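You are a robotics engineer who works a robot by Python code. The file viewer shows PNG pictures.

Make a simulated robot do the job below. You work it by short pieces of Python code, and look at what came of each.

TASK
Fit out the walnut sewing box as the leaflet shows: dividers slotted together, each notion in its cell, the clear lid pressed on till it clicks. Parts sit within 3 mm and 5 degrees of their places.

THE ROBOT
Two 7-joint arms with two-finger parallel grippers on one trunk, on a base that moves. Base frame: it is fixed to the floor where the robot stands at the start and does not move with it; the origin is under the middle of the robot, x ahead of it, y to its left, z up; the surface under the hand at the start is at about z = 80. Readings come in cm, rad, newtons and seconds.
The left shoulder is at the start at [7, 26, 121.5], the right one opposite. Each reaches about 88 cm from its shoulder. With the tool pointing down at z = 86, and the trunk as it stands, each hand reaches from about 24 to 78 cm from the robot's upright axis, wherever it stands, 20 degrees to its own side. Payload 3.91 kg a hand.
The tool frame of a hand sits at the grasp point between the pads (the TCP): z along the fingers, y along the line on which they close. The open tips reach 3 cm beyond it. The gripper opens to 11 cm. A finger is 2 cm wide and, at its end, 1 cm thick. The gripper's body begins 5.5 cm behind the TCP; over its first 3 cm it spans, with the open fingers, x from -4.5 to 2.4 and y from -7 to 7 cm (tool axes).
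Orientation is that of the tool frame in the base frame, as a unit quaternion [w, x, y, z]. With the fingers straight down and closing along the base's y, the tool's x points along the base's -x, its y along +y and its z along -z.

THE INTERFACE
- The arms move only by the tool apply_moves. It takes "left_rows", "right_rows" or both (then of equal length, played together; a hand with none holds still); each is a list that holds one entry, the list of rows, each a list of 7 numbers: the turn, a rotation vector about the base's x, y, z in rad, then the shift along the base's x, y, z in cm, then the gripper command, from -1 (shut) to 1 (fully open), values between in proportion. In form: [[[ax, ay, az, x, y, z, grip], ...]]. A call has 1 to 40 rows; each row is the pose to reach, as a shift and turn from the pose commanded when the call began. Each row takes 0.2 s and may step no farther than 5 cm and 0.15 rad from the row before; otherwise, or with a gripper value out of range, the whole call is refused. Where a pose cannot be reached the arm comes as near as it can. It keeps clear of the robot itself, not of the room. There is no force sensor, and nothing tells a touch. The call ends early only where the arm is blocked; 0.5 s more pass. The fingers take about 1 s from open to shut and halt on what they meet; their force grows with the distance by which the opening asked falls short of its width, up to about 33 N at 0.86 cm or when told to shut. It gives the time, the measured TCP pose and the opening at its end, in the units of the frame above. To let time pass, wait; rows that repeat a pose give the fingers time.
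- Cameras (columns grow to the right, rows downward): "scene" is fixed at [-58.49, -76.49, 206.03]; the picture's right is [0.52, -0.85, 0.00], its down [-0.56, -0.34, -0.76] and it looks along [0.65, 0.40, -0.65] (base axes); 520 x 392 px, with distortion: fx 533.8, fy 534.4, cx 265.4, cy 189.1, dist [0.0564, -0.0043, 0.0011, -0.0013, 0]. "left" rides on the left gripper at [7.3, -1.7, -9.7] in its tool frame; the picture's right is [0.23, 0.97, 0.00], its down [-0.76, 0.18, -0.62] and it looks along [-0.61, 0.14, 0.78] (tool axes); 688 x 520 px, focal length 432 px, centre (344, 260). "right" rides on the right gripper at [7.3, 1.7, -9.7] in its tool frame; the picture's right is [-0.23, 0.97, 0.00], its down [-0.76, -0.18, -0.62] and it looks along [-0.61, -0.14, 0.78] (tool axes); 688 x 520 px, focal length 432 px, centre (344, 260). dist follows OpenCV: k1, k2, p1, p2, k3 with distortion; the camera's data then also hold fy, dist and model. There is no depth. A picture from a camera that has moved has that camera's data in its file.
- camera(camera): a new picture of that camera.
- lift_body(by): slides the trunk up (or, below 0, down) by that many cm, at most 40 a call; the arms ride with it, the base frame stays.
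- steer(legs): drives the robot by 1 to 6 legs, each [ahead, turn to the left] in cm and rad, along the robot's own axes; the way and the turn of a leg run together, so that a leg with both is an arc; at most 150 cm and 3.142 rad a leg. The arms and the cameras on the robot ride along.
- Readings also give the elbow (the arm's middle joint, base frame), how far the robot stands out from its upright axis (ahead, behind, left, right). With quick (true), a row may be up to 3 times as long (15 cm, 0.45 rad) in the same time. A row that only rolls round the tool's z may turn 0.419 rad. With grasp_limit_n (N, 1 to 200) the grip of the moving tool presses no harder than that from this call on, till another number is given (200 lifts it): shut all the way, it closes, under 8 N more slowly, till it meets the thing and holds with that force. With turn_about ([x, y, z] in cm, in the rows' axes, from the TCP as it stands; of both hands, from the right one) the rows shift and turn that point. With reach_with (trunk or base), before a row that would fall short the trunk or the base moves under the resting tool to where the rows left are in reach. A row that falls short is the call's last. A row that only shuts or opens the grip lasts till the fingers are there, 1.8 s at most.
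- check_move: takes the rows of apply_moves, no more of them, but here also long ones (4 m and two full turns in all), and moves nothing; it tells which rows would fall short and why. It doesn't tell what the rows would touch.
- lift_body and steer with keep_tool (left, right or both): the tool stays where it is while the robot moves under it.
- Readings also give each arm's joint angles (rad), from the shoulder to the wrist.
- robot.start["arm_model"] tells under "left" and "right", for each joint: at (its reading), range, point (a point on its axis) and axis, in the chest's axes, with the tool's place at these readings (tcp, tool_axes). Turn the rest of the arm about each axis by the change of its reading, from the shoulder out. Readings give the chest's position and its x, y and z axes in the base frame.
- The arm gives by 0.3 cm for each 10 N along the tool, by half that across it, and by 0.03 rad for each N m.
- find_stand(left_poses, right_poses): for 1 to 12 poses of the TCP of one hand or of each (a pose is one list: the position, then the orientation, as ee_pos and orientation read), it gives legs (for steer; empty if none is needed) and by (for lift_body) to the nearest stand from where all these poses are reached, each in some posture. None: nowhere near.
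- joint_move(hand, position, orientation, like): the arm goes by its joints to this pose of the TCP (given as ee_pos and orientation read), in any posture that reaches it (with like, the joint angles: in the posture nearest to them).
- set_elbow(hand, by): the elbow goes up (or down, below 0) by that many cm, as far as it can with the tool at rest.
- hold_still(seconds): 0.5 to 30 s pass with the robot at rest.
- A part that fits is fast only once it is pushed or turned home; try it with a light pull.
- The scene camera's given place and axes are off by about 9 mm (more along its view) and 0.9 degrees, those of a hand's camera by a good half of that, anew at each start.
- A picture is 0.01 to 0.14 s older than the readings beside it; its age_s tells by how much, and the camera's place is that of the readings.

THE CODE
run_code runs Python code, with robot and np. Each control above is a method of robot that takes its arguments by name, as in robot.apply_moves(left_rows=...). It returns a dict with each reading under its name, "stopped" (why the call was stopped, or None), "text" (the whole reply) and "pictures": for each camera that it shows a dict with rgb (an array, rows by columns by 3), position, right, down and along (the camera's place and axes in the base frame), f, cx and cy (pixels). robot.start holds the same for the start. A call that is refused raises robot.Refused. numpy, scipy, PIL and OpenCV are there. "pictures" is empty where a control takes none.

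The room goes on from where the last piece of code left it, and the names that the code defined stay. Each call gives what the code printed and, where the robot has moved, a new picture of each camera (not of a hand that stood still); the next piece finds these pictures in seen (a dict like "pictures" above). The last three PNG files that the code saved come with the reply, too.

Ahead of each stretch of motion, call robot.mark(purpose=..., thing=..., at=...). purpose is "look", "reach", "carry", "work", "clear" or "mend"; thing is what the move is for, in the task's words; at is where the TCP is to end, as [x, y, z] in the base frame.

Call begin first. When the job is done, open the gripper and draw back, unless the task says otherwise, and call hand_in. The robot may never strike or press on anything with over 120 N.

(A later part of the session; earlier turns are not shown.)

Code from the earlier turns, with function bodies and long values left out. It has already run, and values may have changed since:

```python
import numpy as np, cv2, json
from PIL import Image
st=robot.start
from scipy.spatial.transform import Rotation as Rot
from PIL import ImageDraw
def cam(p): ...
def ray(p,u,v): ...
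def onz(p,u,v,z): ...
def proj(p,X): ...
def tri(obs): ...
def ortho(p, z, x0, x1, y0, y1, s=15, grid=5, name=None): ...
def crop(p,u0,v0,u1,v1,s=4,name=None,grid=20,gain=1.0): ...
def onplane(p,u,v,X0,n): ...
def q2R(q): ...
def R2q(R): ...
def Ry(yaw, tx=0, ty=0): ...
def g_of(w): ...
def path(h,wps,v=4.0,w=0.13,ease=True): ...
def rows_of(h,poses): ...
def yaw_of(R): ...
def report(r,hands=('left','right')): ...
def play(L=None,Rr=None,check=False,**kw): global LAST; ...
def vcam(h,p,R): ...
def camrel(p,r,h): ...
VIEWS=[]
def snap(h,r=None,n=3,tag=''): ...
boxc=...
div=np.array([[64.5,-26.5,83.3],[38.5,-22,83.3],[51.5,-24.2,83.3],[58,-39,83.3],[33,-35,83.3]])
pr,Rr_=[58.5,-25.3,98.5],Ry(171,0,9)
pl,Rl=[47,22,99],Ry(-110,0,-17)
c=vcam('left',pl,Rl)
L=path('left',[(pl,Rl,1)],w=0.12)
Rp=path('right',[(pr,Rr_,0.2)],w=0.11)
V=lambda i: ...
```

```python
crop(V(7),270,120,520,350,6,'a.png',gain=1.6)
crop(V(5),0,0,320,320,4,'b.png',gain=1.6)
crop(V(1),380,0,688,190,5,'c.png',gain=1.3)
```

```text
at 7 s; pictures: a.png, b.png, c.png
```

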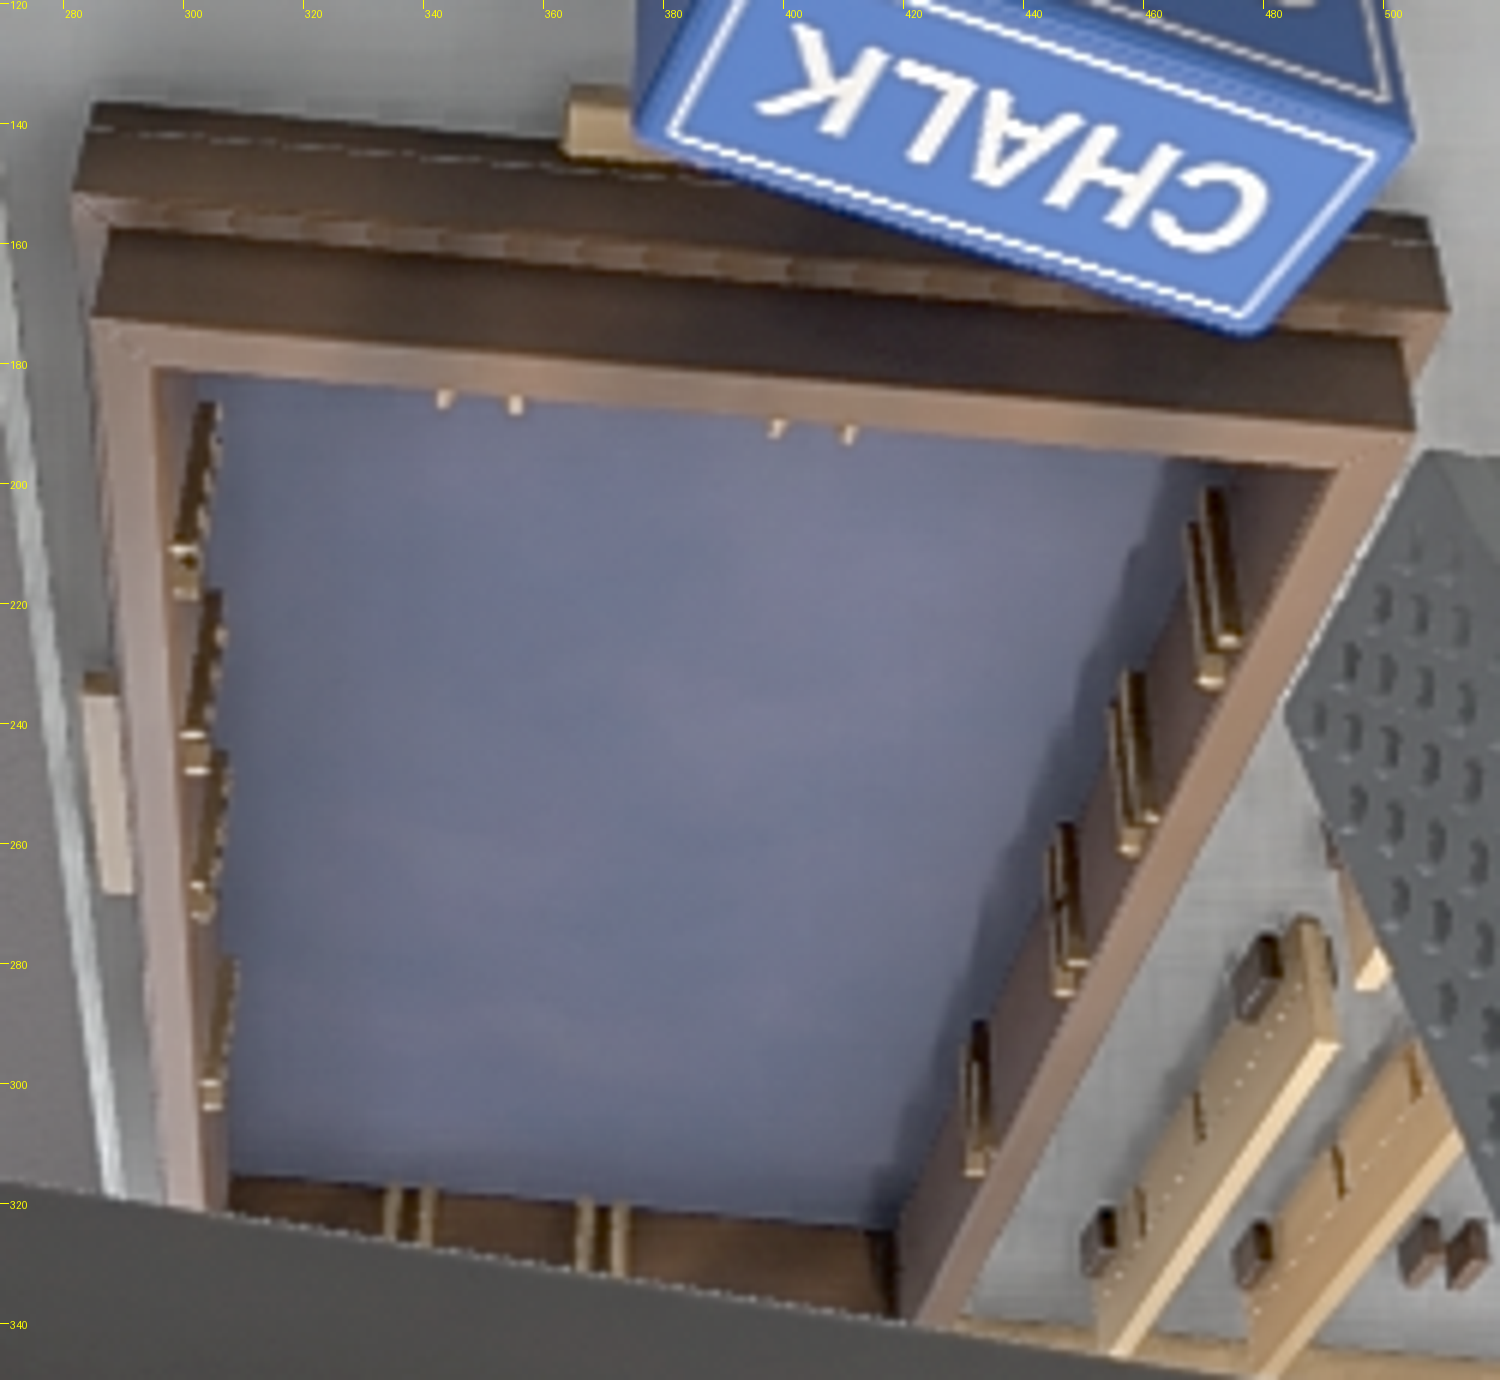

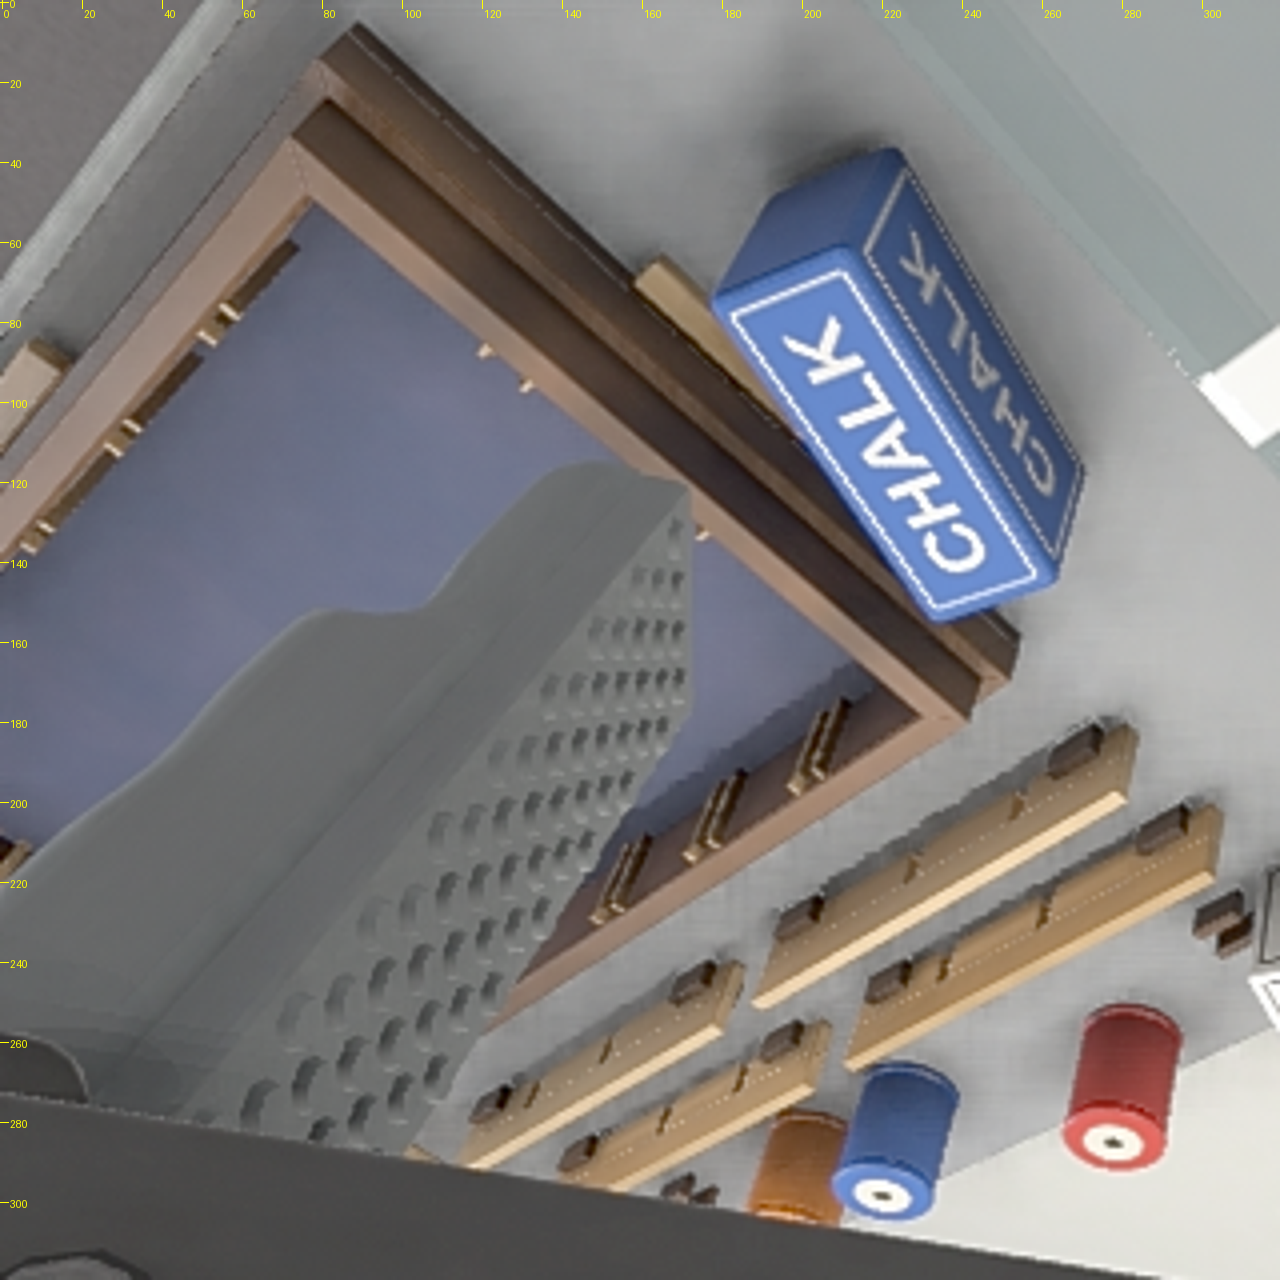

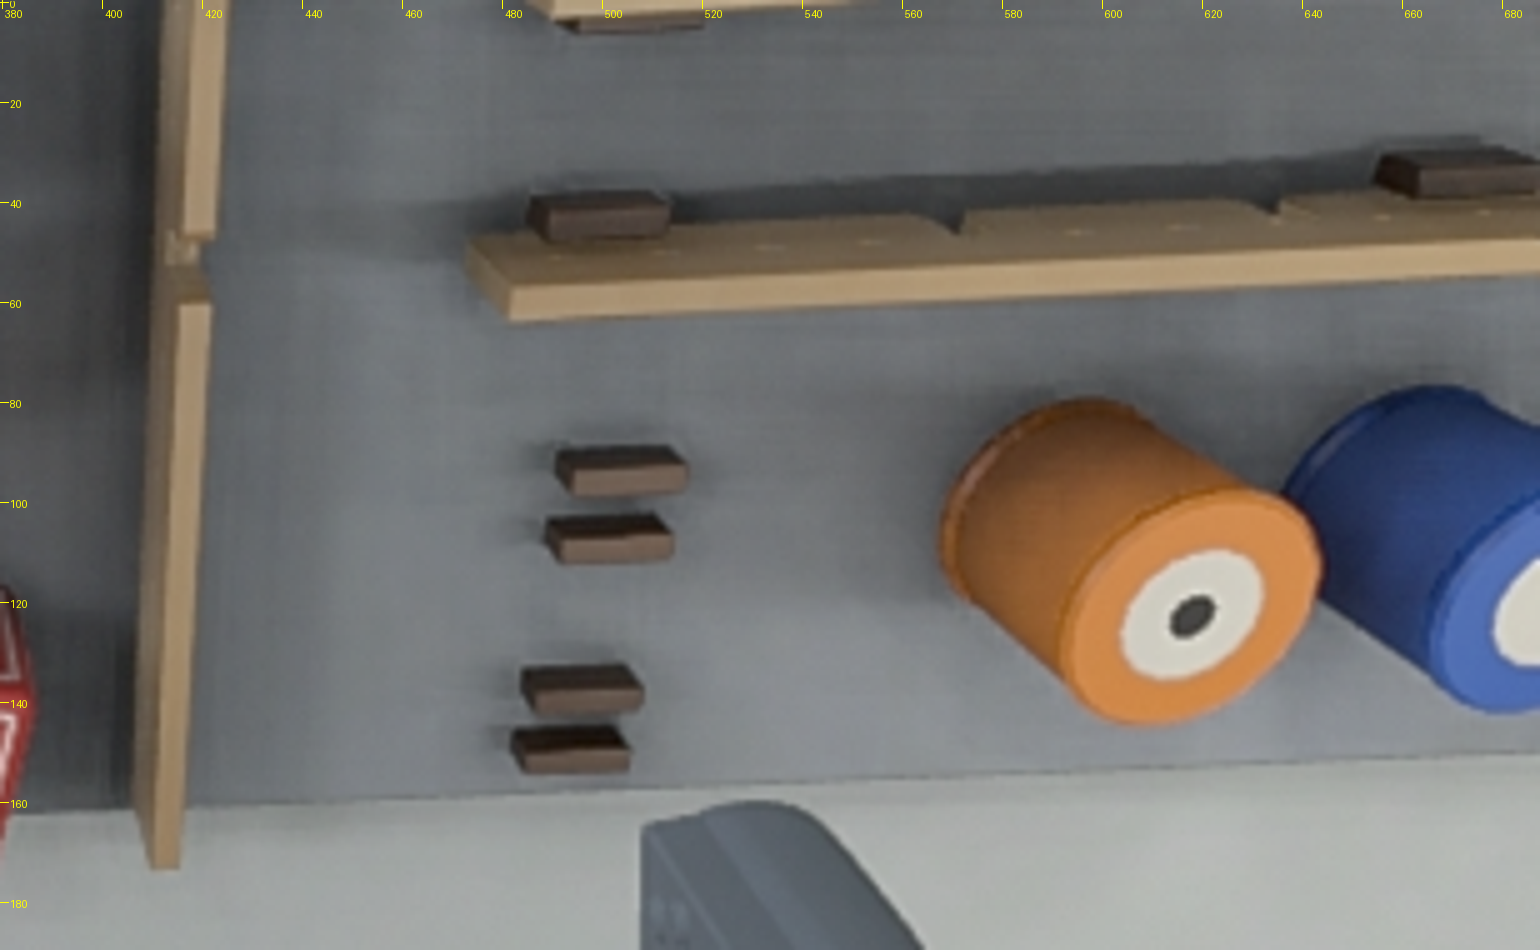

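```python
AM=st['arm_model']
def FK(h,q,chest):
    m=AM[h];T=np.eye(4)
    for i in range(7):
        Rm=Rot.from_rotvec(np.array(m['axis'][i])/np.linalg.norm(m['axis'][i])*(q[i]-m['at'][i])).as_matrix();p=np.array(m['point'][i])
        Ti=np.eye(4);Ti[:3,:3]=Rm;Ti[:3,3]=p-Rm@p;T=T@Ti
    return T[:3,:3]@m['tcp']+T[:3,3]+chest, Rot.from_matrix(T[:3,:3]@np.array(m['tool_axes']).T)
NOM={'left':(np.array([7.3,-1.7,-9.7]),Rot.from_matrix(np.array([[0.22835,0.97355,0],[-0.7613,0.17855,-0.6233],[-0.60685,0.1423,0.782]]).T)),
     'right':(np.array([7.3,1.7,-9.7]),Rot.from_matrix(np.array([[-0.22835,0.97355,0],[-0.7613,-0.17855,-0.6233],[-0.60685,-0.1423,0.782]]).T))}
for v in VIEWS:
    if v['h']=='scene':continue
    h=v['h'];o,Rc=cam(v['pic']);Rt=Rot.from_matrix(Rc.T)*NOM[h][1].inv();pt=o-Rt.apply(NOM[h][0])
    pf,Rf=FK(h,v['q'],v['chest']);C=v['cmd'];d=lambda R:np.degrees((R*C['R'].inv()).as_rotvec()).round(2)
    print(v['id'],h[0],'ee',(v['ee']-C['p']).round(2),'cam',(pt-C['p']).round(2),'fk',(pf-C['p']).round(2),'| ee',d(v['R']),'cam',d(Rt),'fk',d(Rf))
```

```text
0 l ee [0. 0. 0.] cam [-0.28 -0.01 -0.02] fk [-0.06 -0.01  0.07] | ee [0. 0. 0.] cam [-0.    0.01 -0.  ] fk [-0.14 -0.09  0.1 ]
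1 r ee [0. 0. 0.] cam [-0.2  -0.03  0.19] fk [ 0.03 -0.01  0.01] | ee [0. 0. 0.] cam [-0.   -0.01  0.11] fk [ 0.05 -0.1   0.04]
2 l ee [-0.05  0.03  0.14] cam [-0.24  0.03  0.11] fk [-0.14  0.09  0.12] | ee [ 0.01 -0.04  0.06] cam [ 0.04  0.06 -0.04] fk [ 0.02 -0.13  0.18]
3 r ee [-0.07  0.    0.05] cam [-0.28  0.28  0.2 ] fk [-0.08 -0.02 -0.08] | ee [-0.17 -0.15  0.08] cam [-0.3  -0.08  0.08] fk [-0.18 -0.07  0.02]
5 l ee [-0.16 -0.02  0.04] cam [-0.15  0.    0.16] fk [-0.14  0.04 -0.05] | ee [-0.19  0.04 -0.1 ] cam [-0.11 -0.1  -0.2 ] fk [ 0.01  0.03 -0.04]
6 r ee [0.06 0.05 0.01] cam [-0.14  0.02  0.18] fk [ 0.02 -0.07  0.03] | ee [-0.05  0.15  0.25] cam [-0.12  0.3   0.14] fk [-0.07  0.2   0.21]
7 l ee [-0.16 -0.03 -0.07] cam [-0.16 -0.13  0.09] fk [-0.01 -0.09 -0.04] | ee [-0.09  0.07 -0.02] cam [-0.2   0.19 -0.03] fk [-0.26  0.14  0.04]
8 r ee [-0.05 -0.01 -0.03] cam [-0.1   0.06  0.12] fk [ 0.11 -0.03 -0.14] | ee [-0.22  0.16  0.24] cam [-0.26  0.19  0.2 ] fk [-0.08  0.09  0.2 ]
at 7 s; pictures: none, as the robot has not moved
```

```python
from scipy.optimize import least_squares
def toolprior(v):
    h=v['h'];o,Rc=cam(v['pic']);Rt=Rot.from_matrix(Rc.T)*NOM[h][1].inv()
    pf,Rf=FK(h,v['q'],v['chest'])
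    p=0.5*v['ee']+0.25*pf+0.25*v['cmd']['p'] if np.linalg.norm(v['ee']-v['cmd']['p'])<0.25 else 0.65*v['ee']+0.35*pf
    R=Rot.concatenate([v['R'],Rt,Rf]).mean()
    return p,R
OBS=[]
def add(vid,u0,v0,s,**k):
    for n,(X,Y) in k.items(): OBS.append((vid,n,u0+X/s-.5,v0+Y/s-.5))
add(8,220,0,6,L1far=(786,92),L1n4=(944,1005),H1=(143,312),H2=(172,420),H3=(239,656),H4=(265,751),FRr=(550,1023))
add(8,230,195,6,NRr=(561,147),iFR=(521,569),oFR=(566,508),lFR=(600,401),bFR=(611,331),L1n3=(977,392),L1n2=(1026,683),L1n1=(1072,940),L1near=(1108,1148),rR2p=(604,957),rR2m=(621,1009),rR1p=(669,1186),rR1m=(682,1231))
add(8,0,100,5,blue=(309,290),orange=(692,214),FRl=(491,549),NRl=(604,770),FLr=(365,571),NLr=(485,788))
add(6,130,0,6,H1=(112,197),H2=(199,252),H3=(401,374),H4=(483,426),FRr=(787,421),NRr=(1058,596),L1n4=(1022,106),orange=(112,952),iFR=(1343,961),oFR=(1326,873),lFR=(1315,772),bFR=(1311,718))
add(6,320,50,6,L1n3=(410,185),L1n2=(703,391),L1n1=(969,579),iNR=(1070,1197),oNR=(1152,1187),lNR=(1167,1112),rR2p=(581,908),rR2m=(633,939),rR1p=(822,1055),rR1m=(872,1089))
add(6,180,210,5,NRl=(197,172),NLr=(155,237),iFL=(124,763),oFL=(76,771),lFL=(68,712),fNL=(722,879),rL2p=(387,853),rL2m=(424,868),rL1p=(555,915),rL1m=(588,929),
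    rN4m=(1261,484),rN4p=(1229,512),rN3m=(1043,677),rN3p=(1018,701),rN2m=(923,786),rN2p=(899,807),rN1m=(815,883),rN1p=(793,906),
    rF4m=(596,135),rF4p=(567,177),rF3m=(411,388),rF3p=(389,420),rF2m=(310,523),rF2p=(291,553),rF1m=(220,646),rF1p=(203,672))
add(3,295,40,6,iFR=(168,467),oFR=(103,428),lFR=(68,357),iNR=(1278,240),oNR=(1335,168),rR2p=(608,391),rR2m=(676,378),rR1p=(924,328),rR1m=(994,313),rN4m=(1242,806),rN4p=(1240,862))
add(3,315,200,6,iFL=(361,837),oFL=(331,869),iNL=(1110,737),oNL=(1151,760),fNL=(1072,640),rL2p=(664,793),rL2m=(710,787),rL1p=(879,763),rL1m=(925,757),rN3m=(1113,206),rN3p=(1111,253),rN2m=(1109,399),rN2p=(1107,439),rN1m=(1104,573),rN1p=(1103,608),
    rF4m=(183,10),rF4p=(191,63),rF3m=(257,342),rF3p=(267,384),rF2m=(301,519),rF2p=(310,557),rF1m=(339,681),rF1p=(346,716))
add(3,150,80,5,FRr=(362,180),FRl=(621,857),NRr=(553,142),NRl=(777,832),FLr=(650,928),FLl=(811,1361),NLr=(800,904),NLl=(942,1343),orange=(326,716),blue=(416,913),red=(463,1202))
add(1,380,0,5,L1far=(165,869),L1n4=(198,272),FRr=(511,304),H4=(629,482),H3=(617,551),H2=(590,701),H1=(577,763),orange=(1192,616))
add(7,270,120,6,iNL=(153,367),oNL=(92,317),lNL=(73,192),bNL=(94,102),iFL=(1337,470),oFL=(1415,431),lFL=(1449,311),bFL=(1426,217),fNR=(229,1177),fFR=(895,1229),rL1m=(445,399),rL1p=(516,405),rL2m=(777,428),rL2p=(849,434),
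    rN1p=(183,549),rN1m=(186,596),rN2p=(193,735),rN2m=(197,770),rN3p=(200,885),rN4p=(211,1084),rF1p=(1228,640),rF1m=(1210,681),rF2p=(1148,818),rF2m=(1130,850),rF3p=(1077,962),rF3m=(1065,991),rF4m=(974,1171),NRl=(1327,1043),NLr=(1367,988))
add(5,0,0,4,iNL=(311,197),oNL=(291,138),lNL=(316,61),bNL=(357,22),iFL=(924,714),oFL=(970,720),lFL=(1012,679),bFL=(1019,634),rL1m=(487,349),rL1p=(528,386),rL2p=(703,534),rN1p=(228,312),rN1m=(207,339),rN2p=(131,427),rN2m=(113,450),rN3p=(44,528),rN3m=(28,547),
    NLl=(1123,796),NLr=(756,1005),FLl=(1212,875),FLr=(848,1067),NRl=(718,1028),red=(1113,1142),blue=(883,1196))
def dotc(p,u,v,r=9):
    im=p['rgb'].astype(float).mean(2);u0,v0=int(round(u)),int(round(v))
    for it in range(2):
        a=im[max(v0-r,0):v0+r+1,max(u0-r,0):u0+r+1];yy,xx=np.mgrid[max(v0-r,0):max(v0-r,0)+a.shape[0],max(u0-r,0):max(u0-r,0)+a.shape[1]]
        m=(a<(a.min()+np.percentile(a,80))/2).astype(np.uint8);n,lab=cv2.connectedComponents(m)
        d=(xx-u0)**2+(yy-v0)**2+1e6*(m==0);l=lab.flat[d.argmin()];mm=cv2.dilate((lab==l).astype(np.uint8),np.ones((3,3)))
        w=np.clip(np.percentile(a,80)-a,0,None)*mm;u,v=(w*xx).sum()/w.sum(),(w*yy).sum()/w.sum();u0,v0=int(round(u)),int(round(v))
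    return u,v
for vid,n,u,v in [(1,'green',201,159),(1,'yellow',140,32),(8,'green',672,7),(8,'yellow',676,162),(6,'blue',127,208),(6,'red',75,267),(7,'red',627,274),(2,'red',79,1)]:
    if n=='red' and vid==2: continue
    uu,vv=dotc(V(vid),u,v,7);print(vid,n,round(uu,1),round(vv,1));OBS.append((vid,n,uu,vv))
BOX0=dict(x=45,y=-3,yaw=-9,A=7.6,B=13.2,t=0.8,lw=0.5,zt=84,zl=82,zf=80.8,zm=80.2,zr=83.9,g=0.47,d=0.2,a1=-3.5,a2=0.7,b1=9,b2=4.7,b3=0.5,b4=-6)
def boxpt(b,a,bb,z):
    c,s=np.cos(np.radians(b['yaw'])),np.sin(np.radians(b['yaw']));return np.array([b['x']+c*a-s*bb,b['y']+s*a+c*bb,z])
def tobox(P,b=None):
    b=b or BOX;c,s=np.cos(np.radians(b['yaw'])),np.sin(np.radians(b['yaw']));P=np.asarray(P,float);dx,dy=P[...,0]-b['x'],P[...,1]-b['y'];return np.stack([c*dx+s*dy,-s*dx+c*dy,P[...,2]],-1)
def named(b,n):
    if len(n)==3 and n[0] in 'iolbf' and n[1] in'NF' and n[2] in'LR':
        e={'i':0,'f':0,'o':b['t'],'l':b['t']+b['lw'],'b':b['t']+b['lw']}[n[0]];z={'i':b['zt'],'o':b['zt'],'l':b['zl'],'b':b['zm'],'f':b['zf']}[n[0]]
        return boxpt(b,(b['A']+e)*(1 if n[1]=='F' else -1),(b['B']+e)*(1 if n[2]=='L' else -1),z)
    if len(n)==4 and n[0]=='r' and n[1] in'NFLR':
        s=b['g']*(1 if n[3]=='p' else -1)
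        if n[1] in'LR': return boxpt(b,b['a'+n[2]]+s,(b['B']-b['d'])*(1 if n[1]=='L' else -1),b['zr'])
        return boxpt(b,(b['A']-b['d'])*(1 if n[1]=='F' else -1),b['b'+n[2]]+s,b['zr'])
    return None
def mkcam(h,p,R,m,pic=None):
    Rc=R*Rot.from_rotvec(np.radians(m[3:6]))*NOM[h][1];A=Rc.as_matrix().T
    c=dict(position=p+R.apply(NOM[h][0]+m[:3]),right=A[0],down=A[1],along=A[2],f=431.9*(1+m[6]/100),cx=343.5,cy=259.5)
    if pic is not None:c['rgb']=pic['rgb']
    return c
def BA(obs,verbose=True,sp=0.05,sr=0.06):
    vids=sorted({o[0] for o in obs});pri={i:toolprior(VIEWS[i]) for i in vids}
    free=sorted({o[1] for o in obs if named(BOX0,o[1]) is None})
    free=[n for n in free if sum(o[1]==n for o in obs)>1];obs=[o for o in obs if o[1] in free or named(BOX0,o[1]) is not None]
    X0=[tri([(V(o[0]),o[2],o[3]) for o in obs if o[1]==n])[0] for n in free]
    bk=list(BOX0);x0=np.r_[np.zeros(14),[BOX0[k] for k in bk],np.zeros(6*len(vids)),np.ravel(X0)]
    def un(x):
        M={'left':x[:7],'right':x[7:14]};b=dict(zip(bk,x[14:14+len(bk)]));o=14+len(bk);D=x[o:o+6*len(vids)].reshape(-1,6);X=dict(zip(free,x[o+6*len(vids):].reshape(-1,3)))
        T={i:(pri[i][0]+d[:3],Rot.from_rotvec(np.radians(d[3:]))*pri[i][1]) for i,d in zip(vids,D)}
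        C={i:mkcam(VIEWS[i]['h'],*T[i],M[VIEWS[i]['h']]) for i in vids};return M,b,D,X,C,T
    def res(x):
        M,b,D,X,C,T=un(x);r=[]
        for i,n,u,v in obs: r.append((proj(C[i],X[n] if n in X else named(b,n))-[u,v])/0.4)
        return np.r_[np.ravel(r),np.ravel(D/([sp]*3+[sr]*3)),x[:14]/np.tile([.35]*3+[.35]*3+[.15],2)]
    s=least_squares(res,x0,loss='soft_l1',f_scale=2);M,b,D,X,C,T=un(s.x)
    sd=np.sqrt(np.diag(np.linalg.inv(s.jac.T@s.jac)))
    r=s.fun[:2*len(obs)].reshape(-1,2)*0.4
    if verbose:
        print('rms',np.sqrt((r**2).mean()));print([(o[0],o[1],e.round(1).tolist()) for o,e in zip(obs,r) if np.abs(e).max()>1])
        print('mount',M,'sd',sd[:14]);print({k:(round(b[k],3),round(e,3)) for k,e in zip(bk,sd[14:])});print(vids);print(D)
        for n in X:print(n,X[n],tobox(X[n],b))
    return M,b,X,C,T
MOUNT,BOX,PTS,CAMS,TOOLS=BA(OBS)
```

```text
1 green 201.1 159.5
1 yellow 139.6 32.0
8 green 670.3 4.8
8 yellow 676.0 162.0
6 blue 127.4 207.7
6 red 75.1 266.5
7 red 627.3 274.6
rms 0.2459042695417859
[]
mount {'left': array([-0.234,  0.119, -0.235, -0.145, -0.496, -0.029,  0.086]), 'right': array([ 0.669,  0.234,  0.4  ,  0.127,  0.032, -0.403, -0.023])} sd [0.126 0.096 0.243 0.082 0.095 0.101 0.147 0.058 0.05  0.25  0.065 0.072 0.103 0.135]
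{'x': (np.float64(45.528), np.float64(0.042)), 'y': (np.float64(-4.968), np.float64(0.043)), 'yaw': (np.float64(-10.21), np.float64(0.096)), 'A': (np.float64(7.178), np.float64(0.015)), 'B': (np.float64(13.546), np.float64(0.025)), 't': (np.float64(0.732), np.float64(0.011)), 'lw': (np.float64(0.44), np.float64(0.01)), 'zt': (np.float64(84.214), np.float64(0.261)), 'zl': (np.float64(82.639), np.float64(0.262)), 'zf': (np.float64(81.473), np.float64(0.267)), 'zm': (np.float64(80.963), np.float64(0.264)), 'zr': (np.float64(84.158), np.float64(0.261)), 'g': (np.float64(0.447), np.float64(0.005)), 'd': (np.float64(0.196), np.float64(0.009)), 'a1': (np.float64(-3.239), np.float64(0.012)), 'a2': (np.float64(0.845), np.float64(0.011)), 'b1': (np.float64(9.601), np.float64(0.023)), 'b2': (np.float64(5.493), np.float64(0.02)), 'b3': (np.float64(1.412), np.float64(0.018)), 'b4': (np.float64(-5.089), np.float64(0.02))}
[1, 3, 5, 6, 7, 8]
[[-0.02   0.01  -0.     0.008  0.007  0.012]
 [ 0.043  0.012  0.037  0.01   0.022 -0.029]
 [ 0.001 -0.002  0.017 -0.005 -0.049  0.025]
 [-0.039 -0.032  0.01   0.06  -0.029  0.023]
 [ 0.002 -0.004 -0.011  0.028  0.024 -0.027]
 [ 0.016  0.014 -0.058 -0.023 -0.021  0.   ]]
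FLl [63.281  7.136 83.529] [15.327 15.059 83.529]
FLr [60.715 -6.791 83.565] [15.27   0.899 83.565]
FRl [60.395 -8.566 83.54 ] [15.27  -0.905 83.54 ]
FRr [ 57.896 -22.524  83.562] [ 15.284 -15.085  83.562]
H1 [ 65.177 -21.348  81.963] [ 22.241 -12.638  81.963]
H2 [ 64.247 -21.157  81.932] [ 21.292 -12.614  81.932]
H3 [ 62.049 -20.769  81.911] [ 19.061 -12.622  81.911]
H4 [ 61.112 -20.593  81.897] [ 18.106 -12.615  81.897]
L1far [ 64.642 -27.675  83.627] [ 22.837 -18.959  83.627]
L1n1 [ 42.23  -23.787  83.618] [  0.09  -19.106  83.618]
L1n2 [ 46.237 -24.459  83.583] [  4.153 -19.057  83.583]
L1n3 [ 50.275 -25.157  83.637] [  8.25  -19.028  83.637]
L1n4 [ 56.654 -26.279  83.597] [ 14.727 -19.001  83.597]
NLl [60.035  7.715 83.52 ] [12.029 15.054 83.52 ]
NLr [57.488 -6.236 83.553] [11.995  0.872 83.553]
NRl [57.152 -7.99  83.578] [11.975 -0.914 83.578]
NRr [ 54.664 -21.95   83.597] [ 12.001 -15.093  83.597]
blue [64.048 -9.826 85.113] [19.087 -1.498 85.113]
green [ 59.614 -41.632  85.129] [ 20.362 -33.587  85.129]
orange [ 63.191 -14.47   85.1  ] [19.068 -6.221 85.1  ]
red [67.347 -2.283 85.09 ] [20.998  6.51  85.09 ]
yellow [ 51.602 -41.765  85.093] [ 12.5   -35.137  85.093]
at 7 s; pictures: none, as the robot has not moved
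```

```python
def tips(c,h,w,hw=1.0,z=3.0):
    cc=mkcam(h,np.zeros(3),Rot.identity(),MOUNT[h])
    return proj(cc,np.array([[sx*hw,sy*w/2,z] for sy in(-1,1) for sx in(1,-1)]))
def mosaic(ims,cols,name):
    w=max(i.width for i in ims);hh=max(i.height for i in ims);I=Image.new('RGB',(w*cols,hh*(-(-len(ims)//cols))))
    for k,i in enumerate(ims):I.paste(i,((k%cols)*w,(k//cols)*hh))
    I.save(name)
print(tips(None,'right',11),tips(None,'right',6.63),tips(None,'left',11))
mosaic([crop(V(1),140,215,220,295,8,grid=10,gain=1.3),crop(V(1),490,150,570,230,8,grid=10,gain=1.3),crop(V(8),195,205,275,285,8,grid=10,gain=1.3),crop(V(8),420,160,500,240,8,grid=10,gain=1.3)],2,'a.png')
mosaic([crop(V(2),120,105,200,185,8,grid=10,gain=1.3),crop(V(0),470,180,550,260,8,grid=10,gain=1.3)],2,'b.png')
```

```text
[[178.868 228.416]
 [203.162 271.667]
 [506.776 163.718]
 [506.291 216.93 ]] [[238.5   216.65 ]
 [258.679 261.642]
 [435.766 177.729]
 [441.09  228.703]] [[172.876 119.845]
 [173.675 177.029]
 [504.265 191.902]
 [479.593 237.885]]
at 7 s; pictures: a.png, b.png
```

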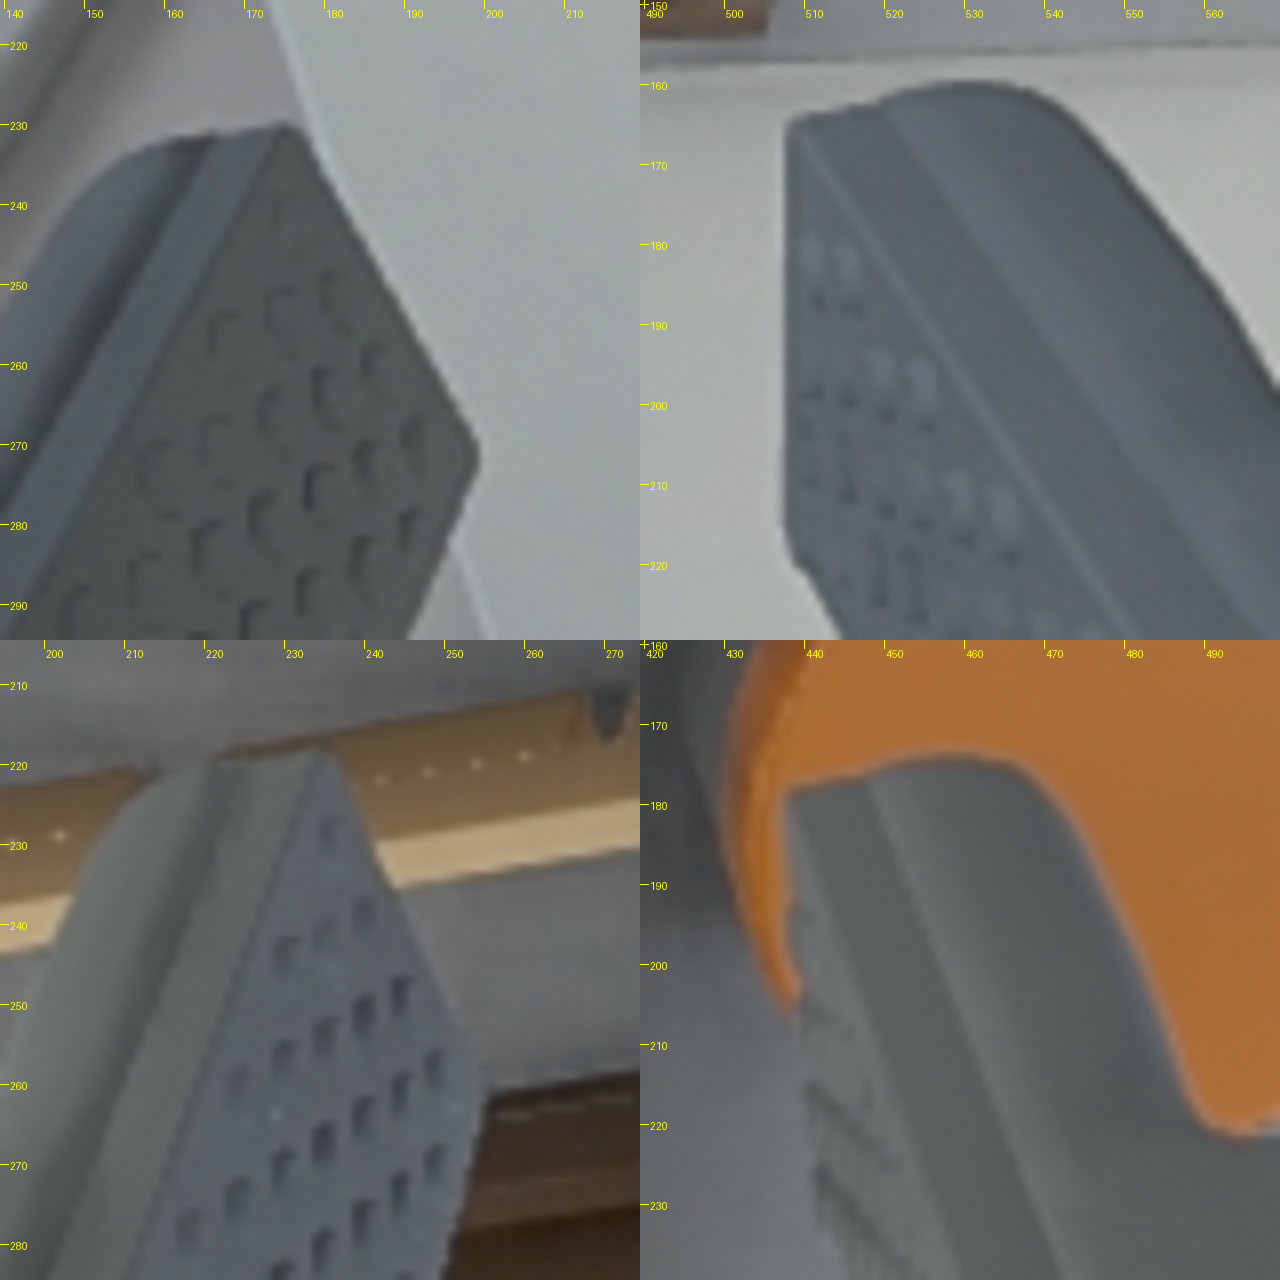

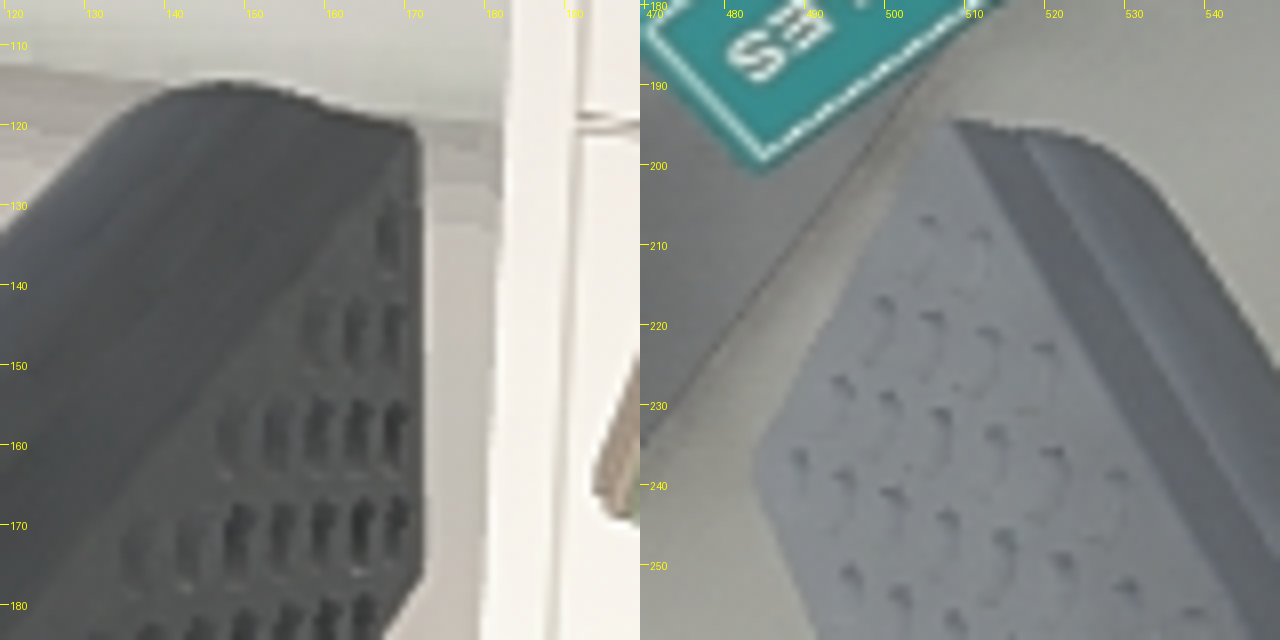

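```python
FING=[('right',11,1,-1,176.3,229.5),('right',11,-1,-1,200,271.5),('right',11,1,1,507.7,164.2),('right',11,-1,1,507.5,217.5),
      ('right',6.62,1,-1,235.7,217.7),('right',6.62,-1,-1,255.7,261.5),('right',6.62,1,1,437.2,178),
      ('left',11,1,-1,171.6,119.8),('left',11,-1,-1,172.5,176.8),('left',11,1,1,508,193.7),('left',11,-1,1,483.2,237.5)]
BOX0.update(BOX);BOX0.update(fd=0.08,fhw=0.98,fz=3.0)
def BA(obs,verbose=True,sp=0.05,sr=0.06,show=True):
    vids=sorted({o[0] for o in obs});pri={i:toolprior(VIEWS[i]) for i in vids}
    free=sorted({o[1] for o in obs if named(BOX0,o[1]) is None})
    free=[n for n in free if sum(o[1]==n for o in obs)>1];obs=[o for o in obs if o[1] in free or named(BOX0,o[1]) is not None]
    X0=[tri([(V(o[0]),o[2],o[3]) for o in obs if o[1]==n])[0] for n in free]
    bk=list(BOX0);x0=np.r_[MOUNT['left'],MOUNT['right'],[BOX0[k] for k in bk],np.zeros(6*len(vids)),np.ravel(X0)]
    def un(x):
        M={'left':x[:7],'right':x[7:14]};b=dict(zip(bk,map(float,x[14:14+len(bk)])));o=14+len(bk);D=x[o:o+6*len(vids)].reshape(-1,6);X=dict(zip(free,x[o+6*len(vids):].reshape(-1,3)))
        T={i:(pri[i][0]+d[:3],Rot.from_rotvec(np.radians(d[3:]))*pri[i][1]) for i,d in zip(vids,D)}
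        C={i:mkcam(VIEWS[i]['h'],*T[i],M[VIEWS[i]['h']],V(i)) for i in vids};return M,b,D,X,C,T
    def res(x):
        M,b,D,X,C,T=un(x);r=[];PP={}
        for i,n,u,v in obs:
            if n not in PP:PP[n]=X[n] if n in X else named(b,n)
            r.append((proj(C[i],PP[n])-[u,v])/0.35)
        c0={h:mkcam(h,np.zeros(3),Rot.identity(),M[h]) for h in M}
        f=[(proj(c0[h],np.array([sx*b['fhw'],sy*(w/2+b['fd']),b['fz']]))-[u,v])/0.7 for h,w,sx,sy,u,v in FING]
        return np.r_[np.ravel(r),np.ravel(f),(b['fz']-3)/0.03,np.ravel(D/([sp]*3+[sr]*3)),x[:14]/np.tile([.35]*3+[.35]*3+[.1],2)]
    s=least_squares(res,x0,loss='soft_l1',f_scale=2);M,b,D,X,C,T=un(s.x)
    sd=np.sqrt(np.diag(np.linalg.inv(s.jac.T@s.jac)))
    r=s.fun[:2*len(obs)].reshape(-1,2)*0.35
    if verbose:
        print('rms',np.sqrt((r**2).mean()));print([(o[0],o[1],e.round(1).tolist()) for o,e in zip(obs,r) if np.abs(e).max()>1]);print('fing',s.fun[2*len(obs):2*len(obs)+2*len(FING)]*.7)
        print('mount',M,'sd',sd[:14]);print({k:(round(b[k],3),round(float(e),3)) for k,e in zip(bk,sd[14:])})
        for i,d in zip(vids,D):print(i,d)
        if show:
            for n in X:print(n,X[n],tobox(X[n],b))
    return M,b,X,C,T
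MOUNT,BOX,PTS,CAMS,TOOLS=BA(OBS)
print(tobox(onz(CAMS[8],230+1108/6-.5,195+1148/6-.5,np.mean([PTS['L1n%d'%i][2] for i in(1,2,3,4)]))))
crop(V(3),100,0,470,100,4,'a.png',gain=1.2)
```

```text
rms 0.2458636955124074
[]
fing [-0.132 -0.114  0.193  0.305  0.454  0.052  0.026 -0.948  0.073 -0.009  0.062  0.315 -0.208  0.213  0.078  0.214  0.041 -0.421 -0.229 -0.536 -0.001
  0.802]
mount {'left': array([-0.251,  0.061, -0.203, -0.168, -0.503, -0.061,  0.043]), 'right': array([ 0.679,  0.271,  0.396,  0.155,  0.033, -0.443,  0.005])} sd [0.039 0.026 0.064 0.071 0.082 0.065 0.097 0.043 0.022 0.062 0.055 0.063 0.062 0.091]
{'x': (45.504, 0.028), 'y': (-4.981, 0.028), 'yaw': (-10.172, 0.056), 'A': (7.177, 0.012), 'B': (13.546, 0.019), 't': (0.733, 0.01), 'lw': (0.439, 0.009), 'zt': (84.21, 0.058), 'zl': (82.636, 0.06), 'zf': (81.47, 0.074), 'zm': (80.959, 0.062), 'zr': (84.154, 0.059), 'g': (0.447, 0.005), 'd': (0.196, 0.008), 'a1': (-3.239, 0.011), 'a2': (0.843, 0.01), 'b1': (9.602, 0.019), 'b2': (5.494, 0.017), 'b3': (1.413, 0.016), 'b4': (-5.089, 0.017), 'fd': (0.076, 0.022), 'fhw': (0.983, 0.01), 'fz': (2.999, 0.03)}
1 [-0.023 -0.015 -0.003 -0.002  0.006  0.01 ]
3 [ 0.059  0.     0.036  0.011  0.033 -0.034]
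5 [-0.014  0.017  0.025 -0.002 -0.049  0.032]
6 [-0.034 -0.02   0.004  0.06  -0.029  0.016]
7 [ 0.012 -0.021 -0.007  0.029  0.03  -0.027]
8 [ 0.006  0.041 -0.064 -0.023 -0.019 -0.003]
FLl [63.247  7.133 83.528] [15.324 15.057 83.528]
FLr [60.691 -6.793 83.565] [15.268  0.899 83.565]
FRl [60.372 -8.568 83.54 ] [15.268 -0.905 83.54 ]
FRr [ 57.882 -22.527  83.557] [ 15.282 -15.084  83.557]
H1 [ 65.163 -21.346  81.955] [ 22.24  -12.636  81.955]
H2 [ 64.233 -21.155  81.924] [ 21.29  -12.613  81.924]
H3 [ 62.035 -20.769  81.904] [ 19.059 -12.621  81.904]
H4 [ 61.097 -20.593  81.891] [ 18.105 -12.613  81.891]
L1far [ 64.634 -27.674  83.622] [ 22.836 -18.958  83.622]
L1n1 [ 42.219 -23.802  83.613] [  0.09  -19.106  83.613]
L1n2 [ 46.224 -24.471  83.575] [  4.151 -19.057  83.575]
L1n3 [ 50.261 -25.166  83.627] [  8.247 -19.028  83.627]
L1n4 [ 56.643 -26.283  83.591] [ 14.725 -19.     83.591]
NLl [60.001  7.71  83.518] [12.027 15.052 83.518]
NLr [57.462 -6.239 83.551] [11.992  0.874 83.551]
NRl [57.128 -7.994 83.576] [11.973 -0.913 83.576]
NRr [ 54.65  -21.956  83.592] [ 11.999 -15.093  83.592]
blue [64.025 -9.826 85.112] [19.085 -1.498 85.112]
green [ 59.617 -41.632  85.127] [ 20.364 -33.583  85.127]
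orange [ 63.172 -14.468  85.093] [19.066 -6.218 85.093]
red [67.319 -2.28  85.089] [20.995  6.511 85.089]
yellow [ 51.603 -41.774  85.083] [ 12.501 -35.138  85.083]
[ -3.624 -19.14   83.602]
at 7 s; pictures: a.png
```

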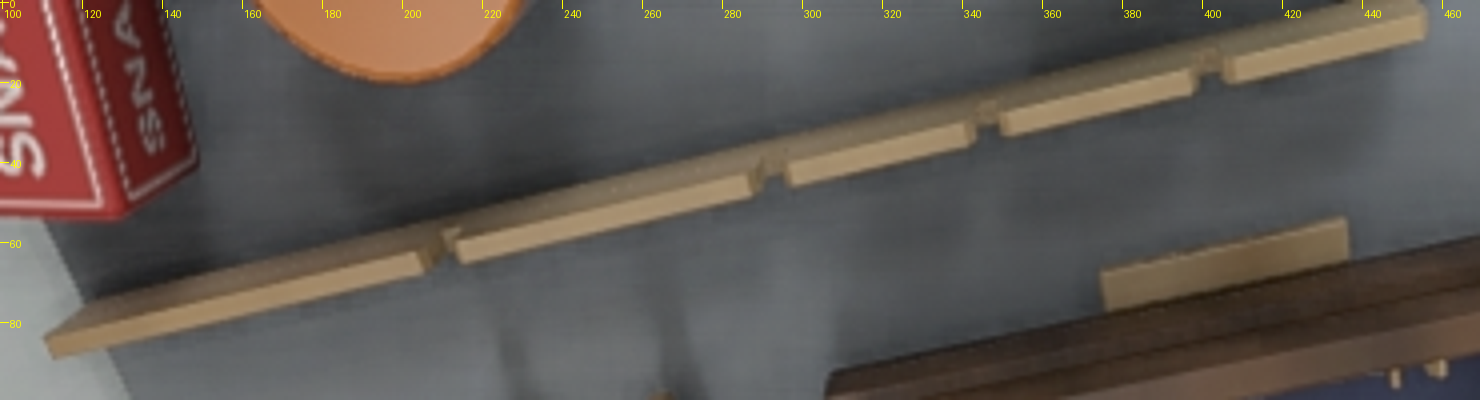

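```python
add(3,100,0,4,L1far=(50,348),L1near=(1425,28),L1n4=(440,258),L1n3=(771,179),L1n2=(987,129),L1n1=(1210,75))
MOUNT,BOX,PTS,CAMS,TOOLS=BA(OBS,show=False)
for n in PTS:
    if n[:2]=='L1':print(n,PTS[n],tobox(PTS[n]))
crop(V(8),555,55,635,355,5,'a.png',gain=1.2)
def orthob(c,z,a0,a1,b0,b1,s=30,grid=1,name=None,gain=1.0,lab=2):
    As=a1-(np.arange(int((a1-a0)*s))+.5)/s; Bs=b1-(np.arange(int((b1-b0)*s))+.5)/s
    A_,B_=np.meshgrid(As,Bs,indexing='ij');P=np.moveaxis(boxpt(BOX,A_,B_,np.full_like(A_,z)),0,-1)
    uv=proj(c,P).astype(np.float32);im=cv2.remap(c['rgb'],uv[...,0],uv[...,1],cv2.INTER_CUBIC)
    if gain!=1: im=(255*(im/255.)**(1/gain)).astype(np.uint8)
    I=Image.fromarray(im);D=ImageDraw.Draw(I,'RGBA')
    if grid:
        for x in np.arange(np.ceil(a0/grid)*grid,a1,grid):
            r=(a1-x)*s; D.line([(0,r),(I.width,r)],fill=(255,255,0,45)); D.text((2,r),f'{x:g}',fill=(255,255,0))
        for y in np.arange(np.ceil(b0/grid)*grid,b1,grid):
            cc=(b1-y)*s; D.line([(cc,0),(cc,I.height)],fill=(255,255,0,45)); D.text((cc+2,2),f'{y:g}',fill=(255,255,0))
    if name:I.save(name)
    return I
orthob(CAMS[8],83.6,-8,26,-40,-10,36,2,'b.png');
```

```text
rms 0.245714831502933
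[]
fing [-0.134 -0.121  0.191  0.3    0.447  0.059  0.024 -0.934  0.062 -0.011  0.052  0.315 -0.217  0.219  0.081  0.207  0.038 -0.427 -0.23  -0.527 -0.003
  0.809]
mount {'left': array([-0.252,  0.06 , -0.203, -0.17 , -0.5  , -0.065,  0.044]), 'right': array([ 0.677,  0.273,  0.395,  0.164,  0.041, -0.44 , -0.001])} sd [0.039 0.026 0.064 0.071 0.082 0.065 0.097 0.042 0.022 0.062 0.055 0.062 0.062 0.091]
{'x': (45.506, 0.028), 'y': (-4.982, 0.028), 'yaw': (-10.169, 0.056), 'A': (7.177, 0.012), 'B': (13.546, 0.018), 't': (0.733, 0.01), 'lw': (0.439, 0.009), 'zt': (84.208, 0.058), 'zl': (82.634, 0.06), 'zf': (81.467, 0.074), 'zm': (80.956, 0.062), 'zr': (84.152, 0.059), 'g': (0.447, 0.005), 'd': (0.196, 0.008), 'a1': (-3.239, 0.011), 'a2': (0.844, 0.01), 'b1': (9.602, 0.019), 'b2': (5.494, 0.017), 'b3': (1.413, 0.016), 'b4': (-5.089, 0.017), 'fd': (0.077, 0.022), 'fhw': (0.983, 0.01), 'fz': (2.999, 0.03)}
1 [-0.025 -0.015 -0.003  0.001  0.007  0.003]
3 [ 0.062  0.006  0.035  0.011  0.035 -0.025]
5 [-0.014  0.017  0.026 -0.002 -0.049  0.033]
6 [-0.038 -0.024  0.007  0.058 -0.031  0.013]
7 [ 0.012 -0.022 -0.007  0.029  0.03  -0.028]
8 [ 0.01   0.038 -0.066 -0.02  -0.016 -0.001]
L1far [ 64.639 -27.674  83.589] [ 22.839 -18.957  83.589]
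L1n1 [ 42.192 -23.808  83.567] [  0.061 -19.115  83.567]
L1n2 [ 46.202 -24.472  83.53 ] [  4.126 -19.061  83.53 ]
L1n3 [ 50.222 -25.162  83.527] [  8.204 -19.03   83.527]
L1n4 [ 56.642 -26.279  83.563] [ 14.721 -18.996  83.563]
L1near [ 38.472 -23.142  83.515] [ -3.718 -19.116  83.515]
at 7 s; pictures: a.png, b.png
```

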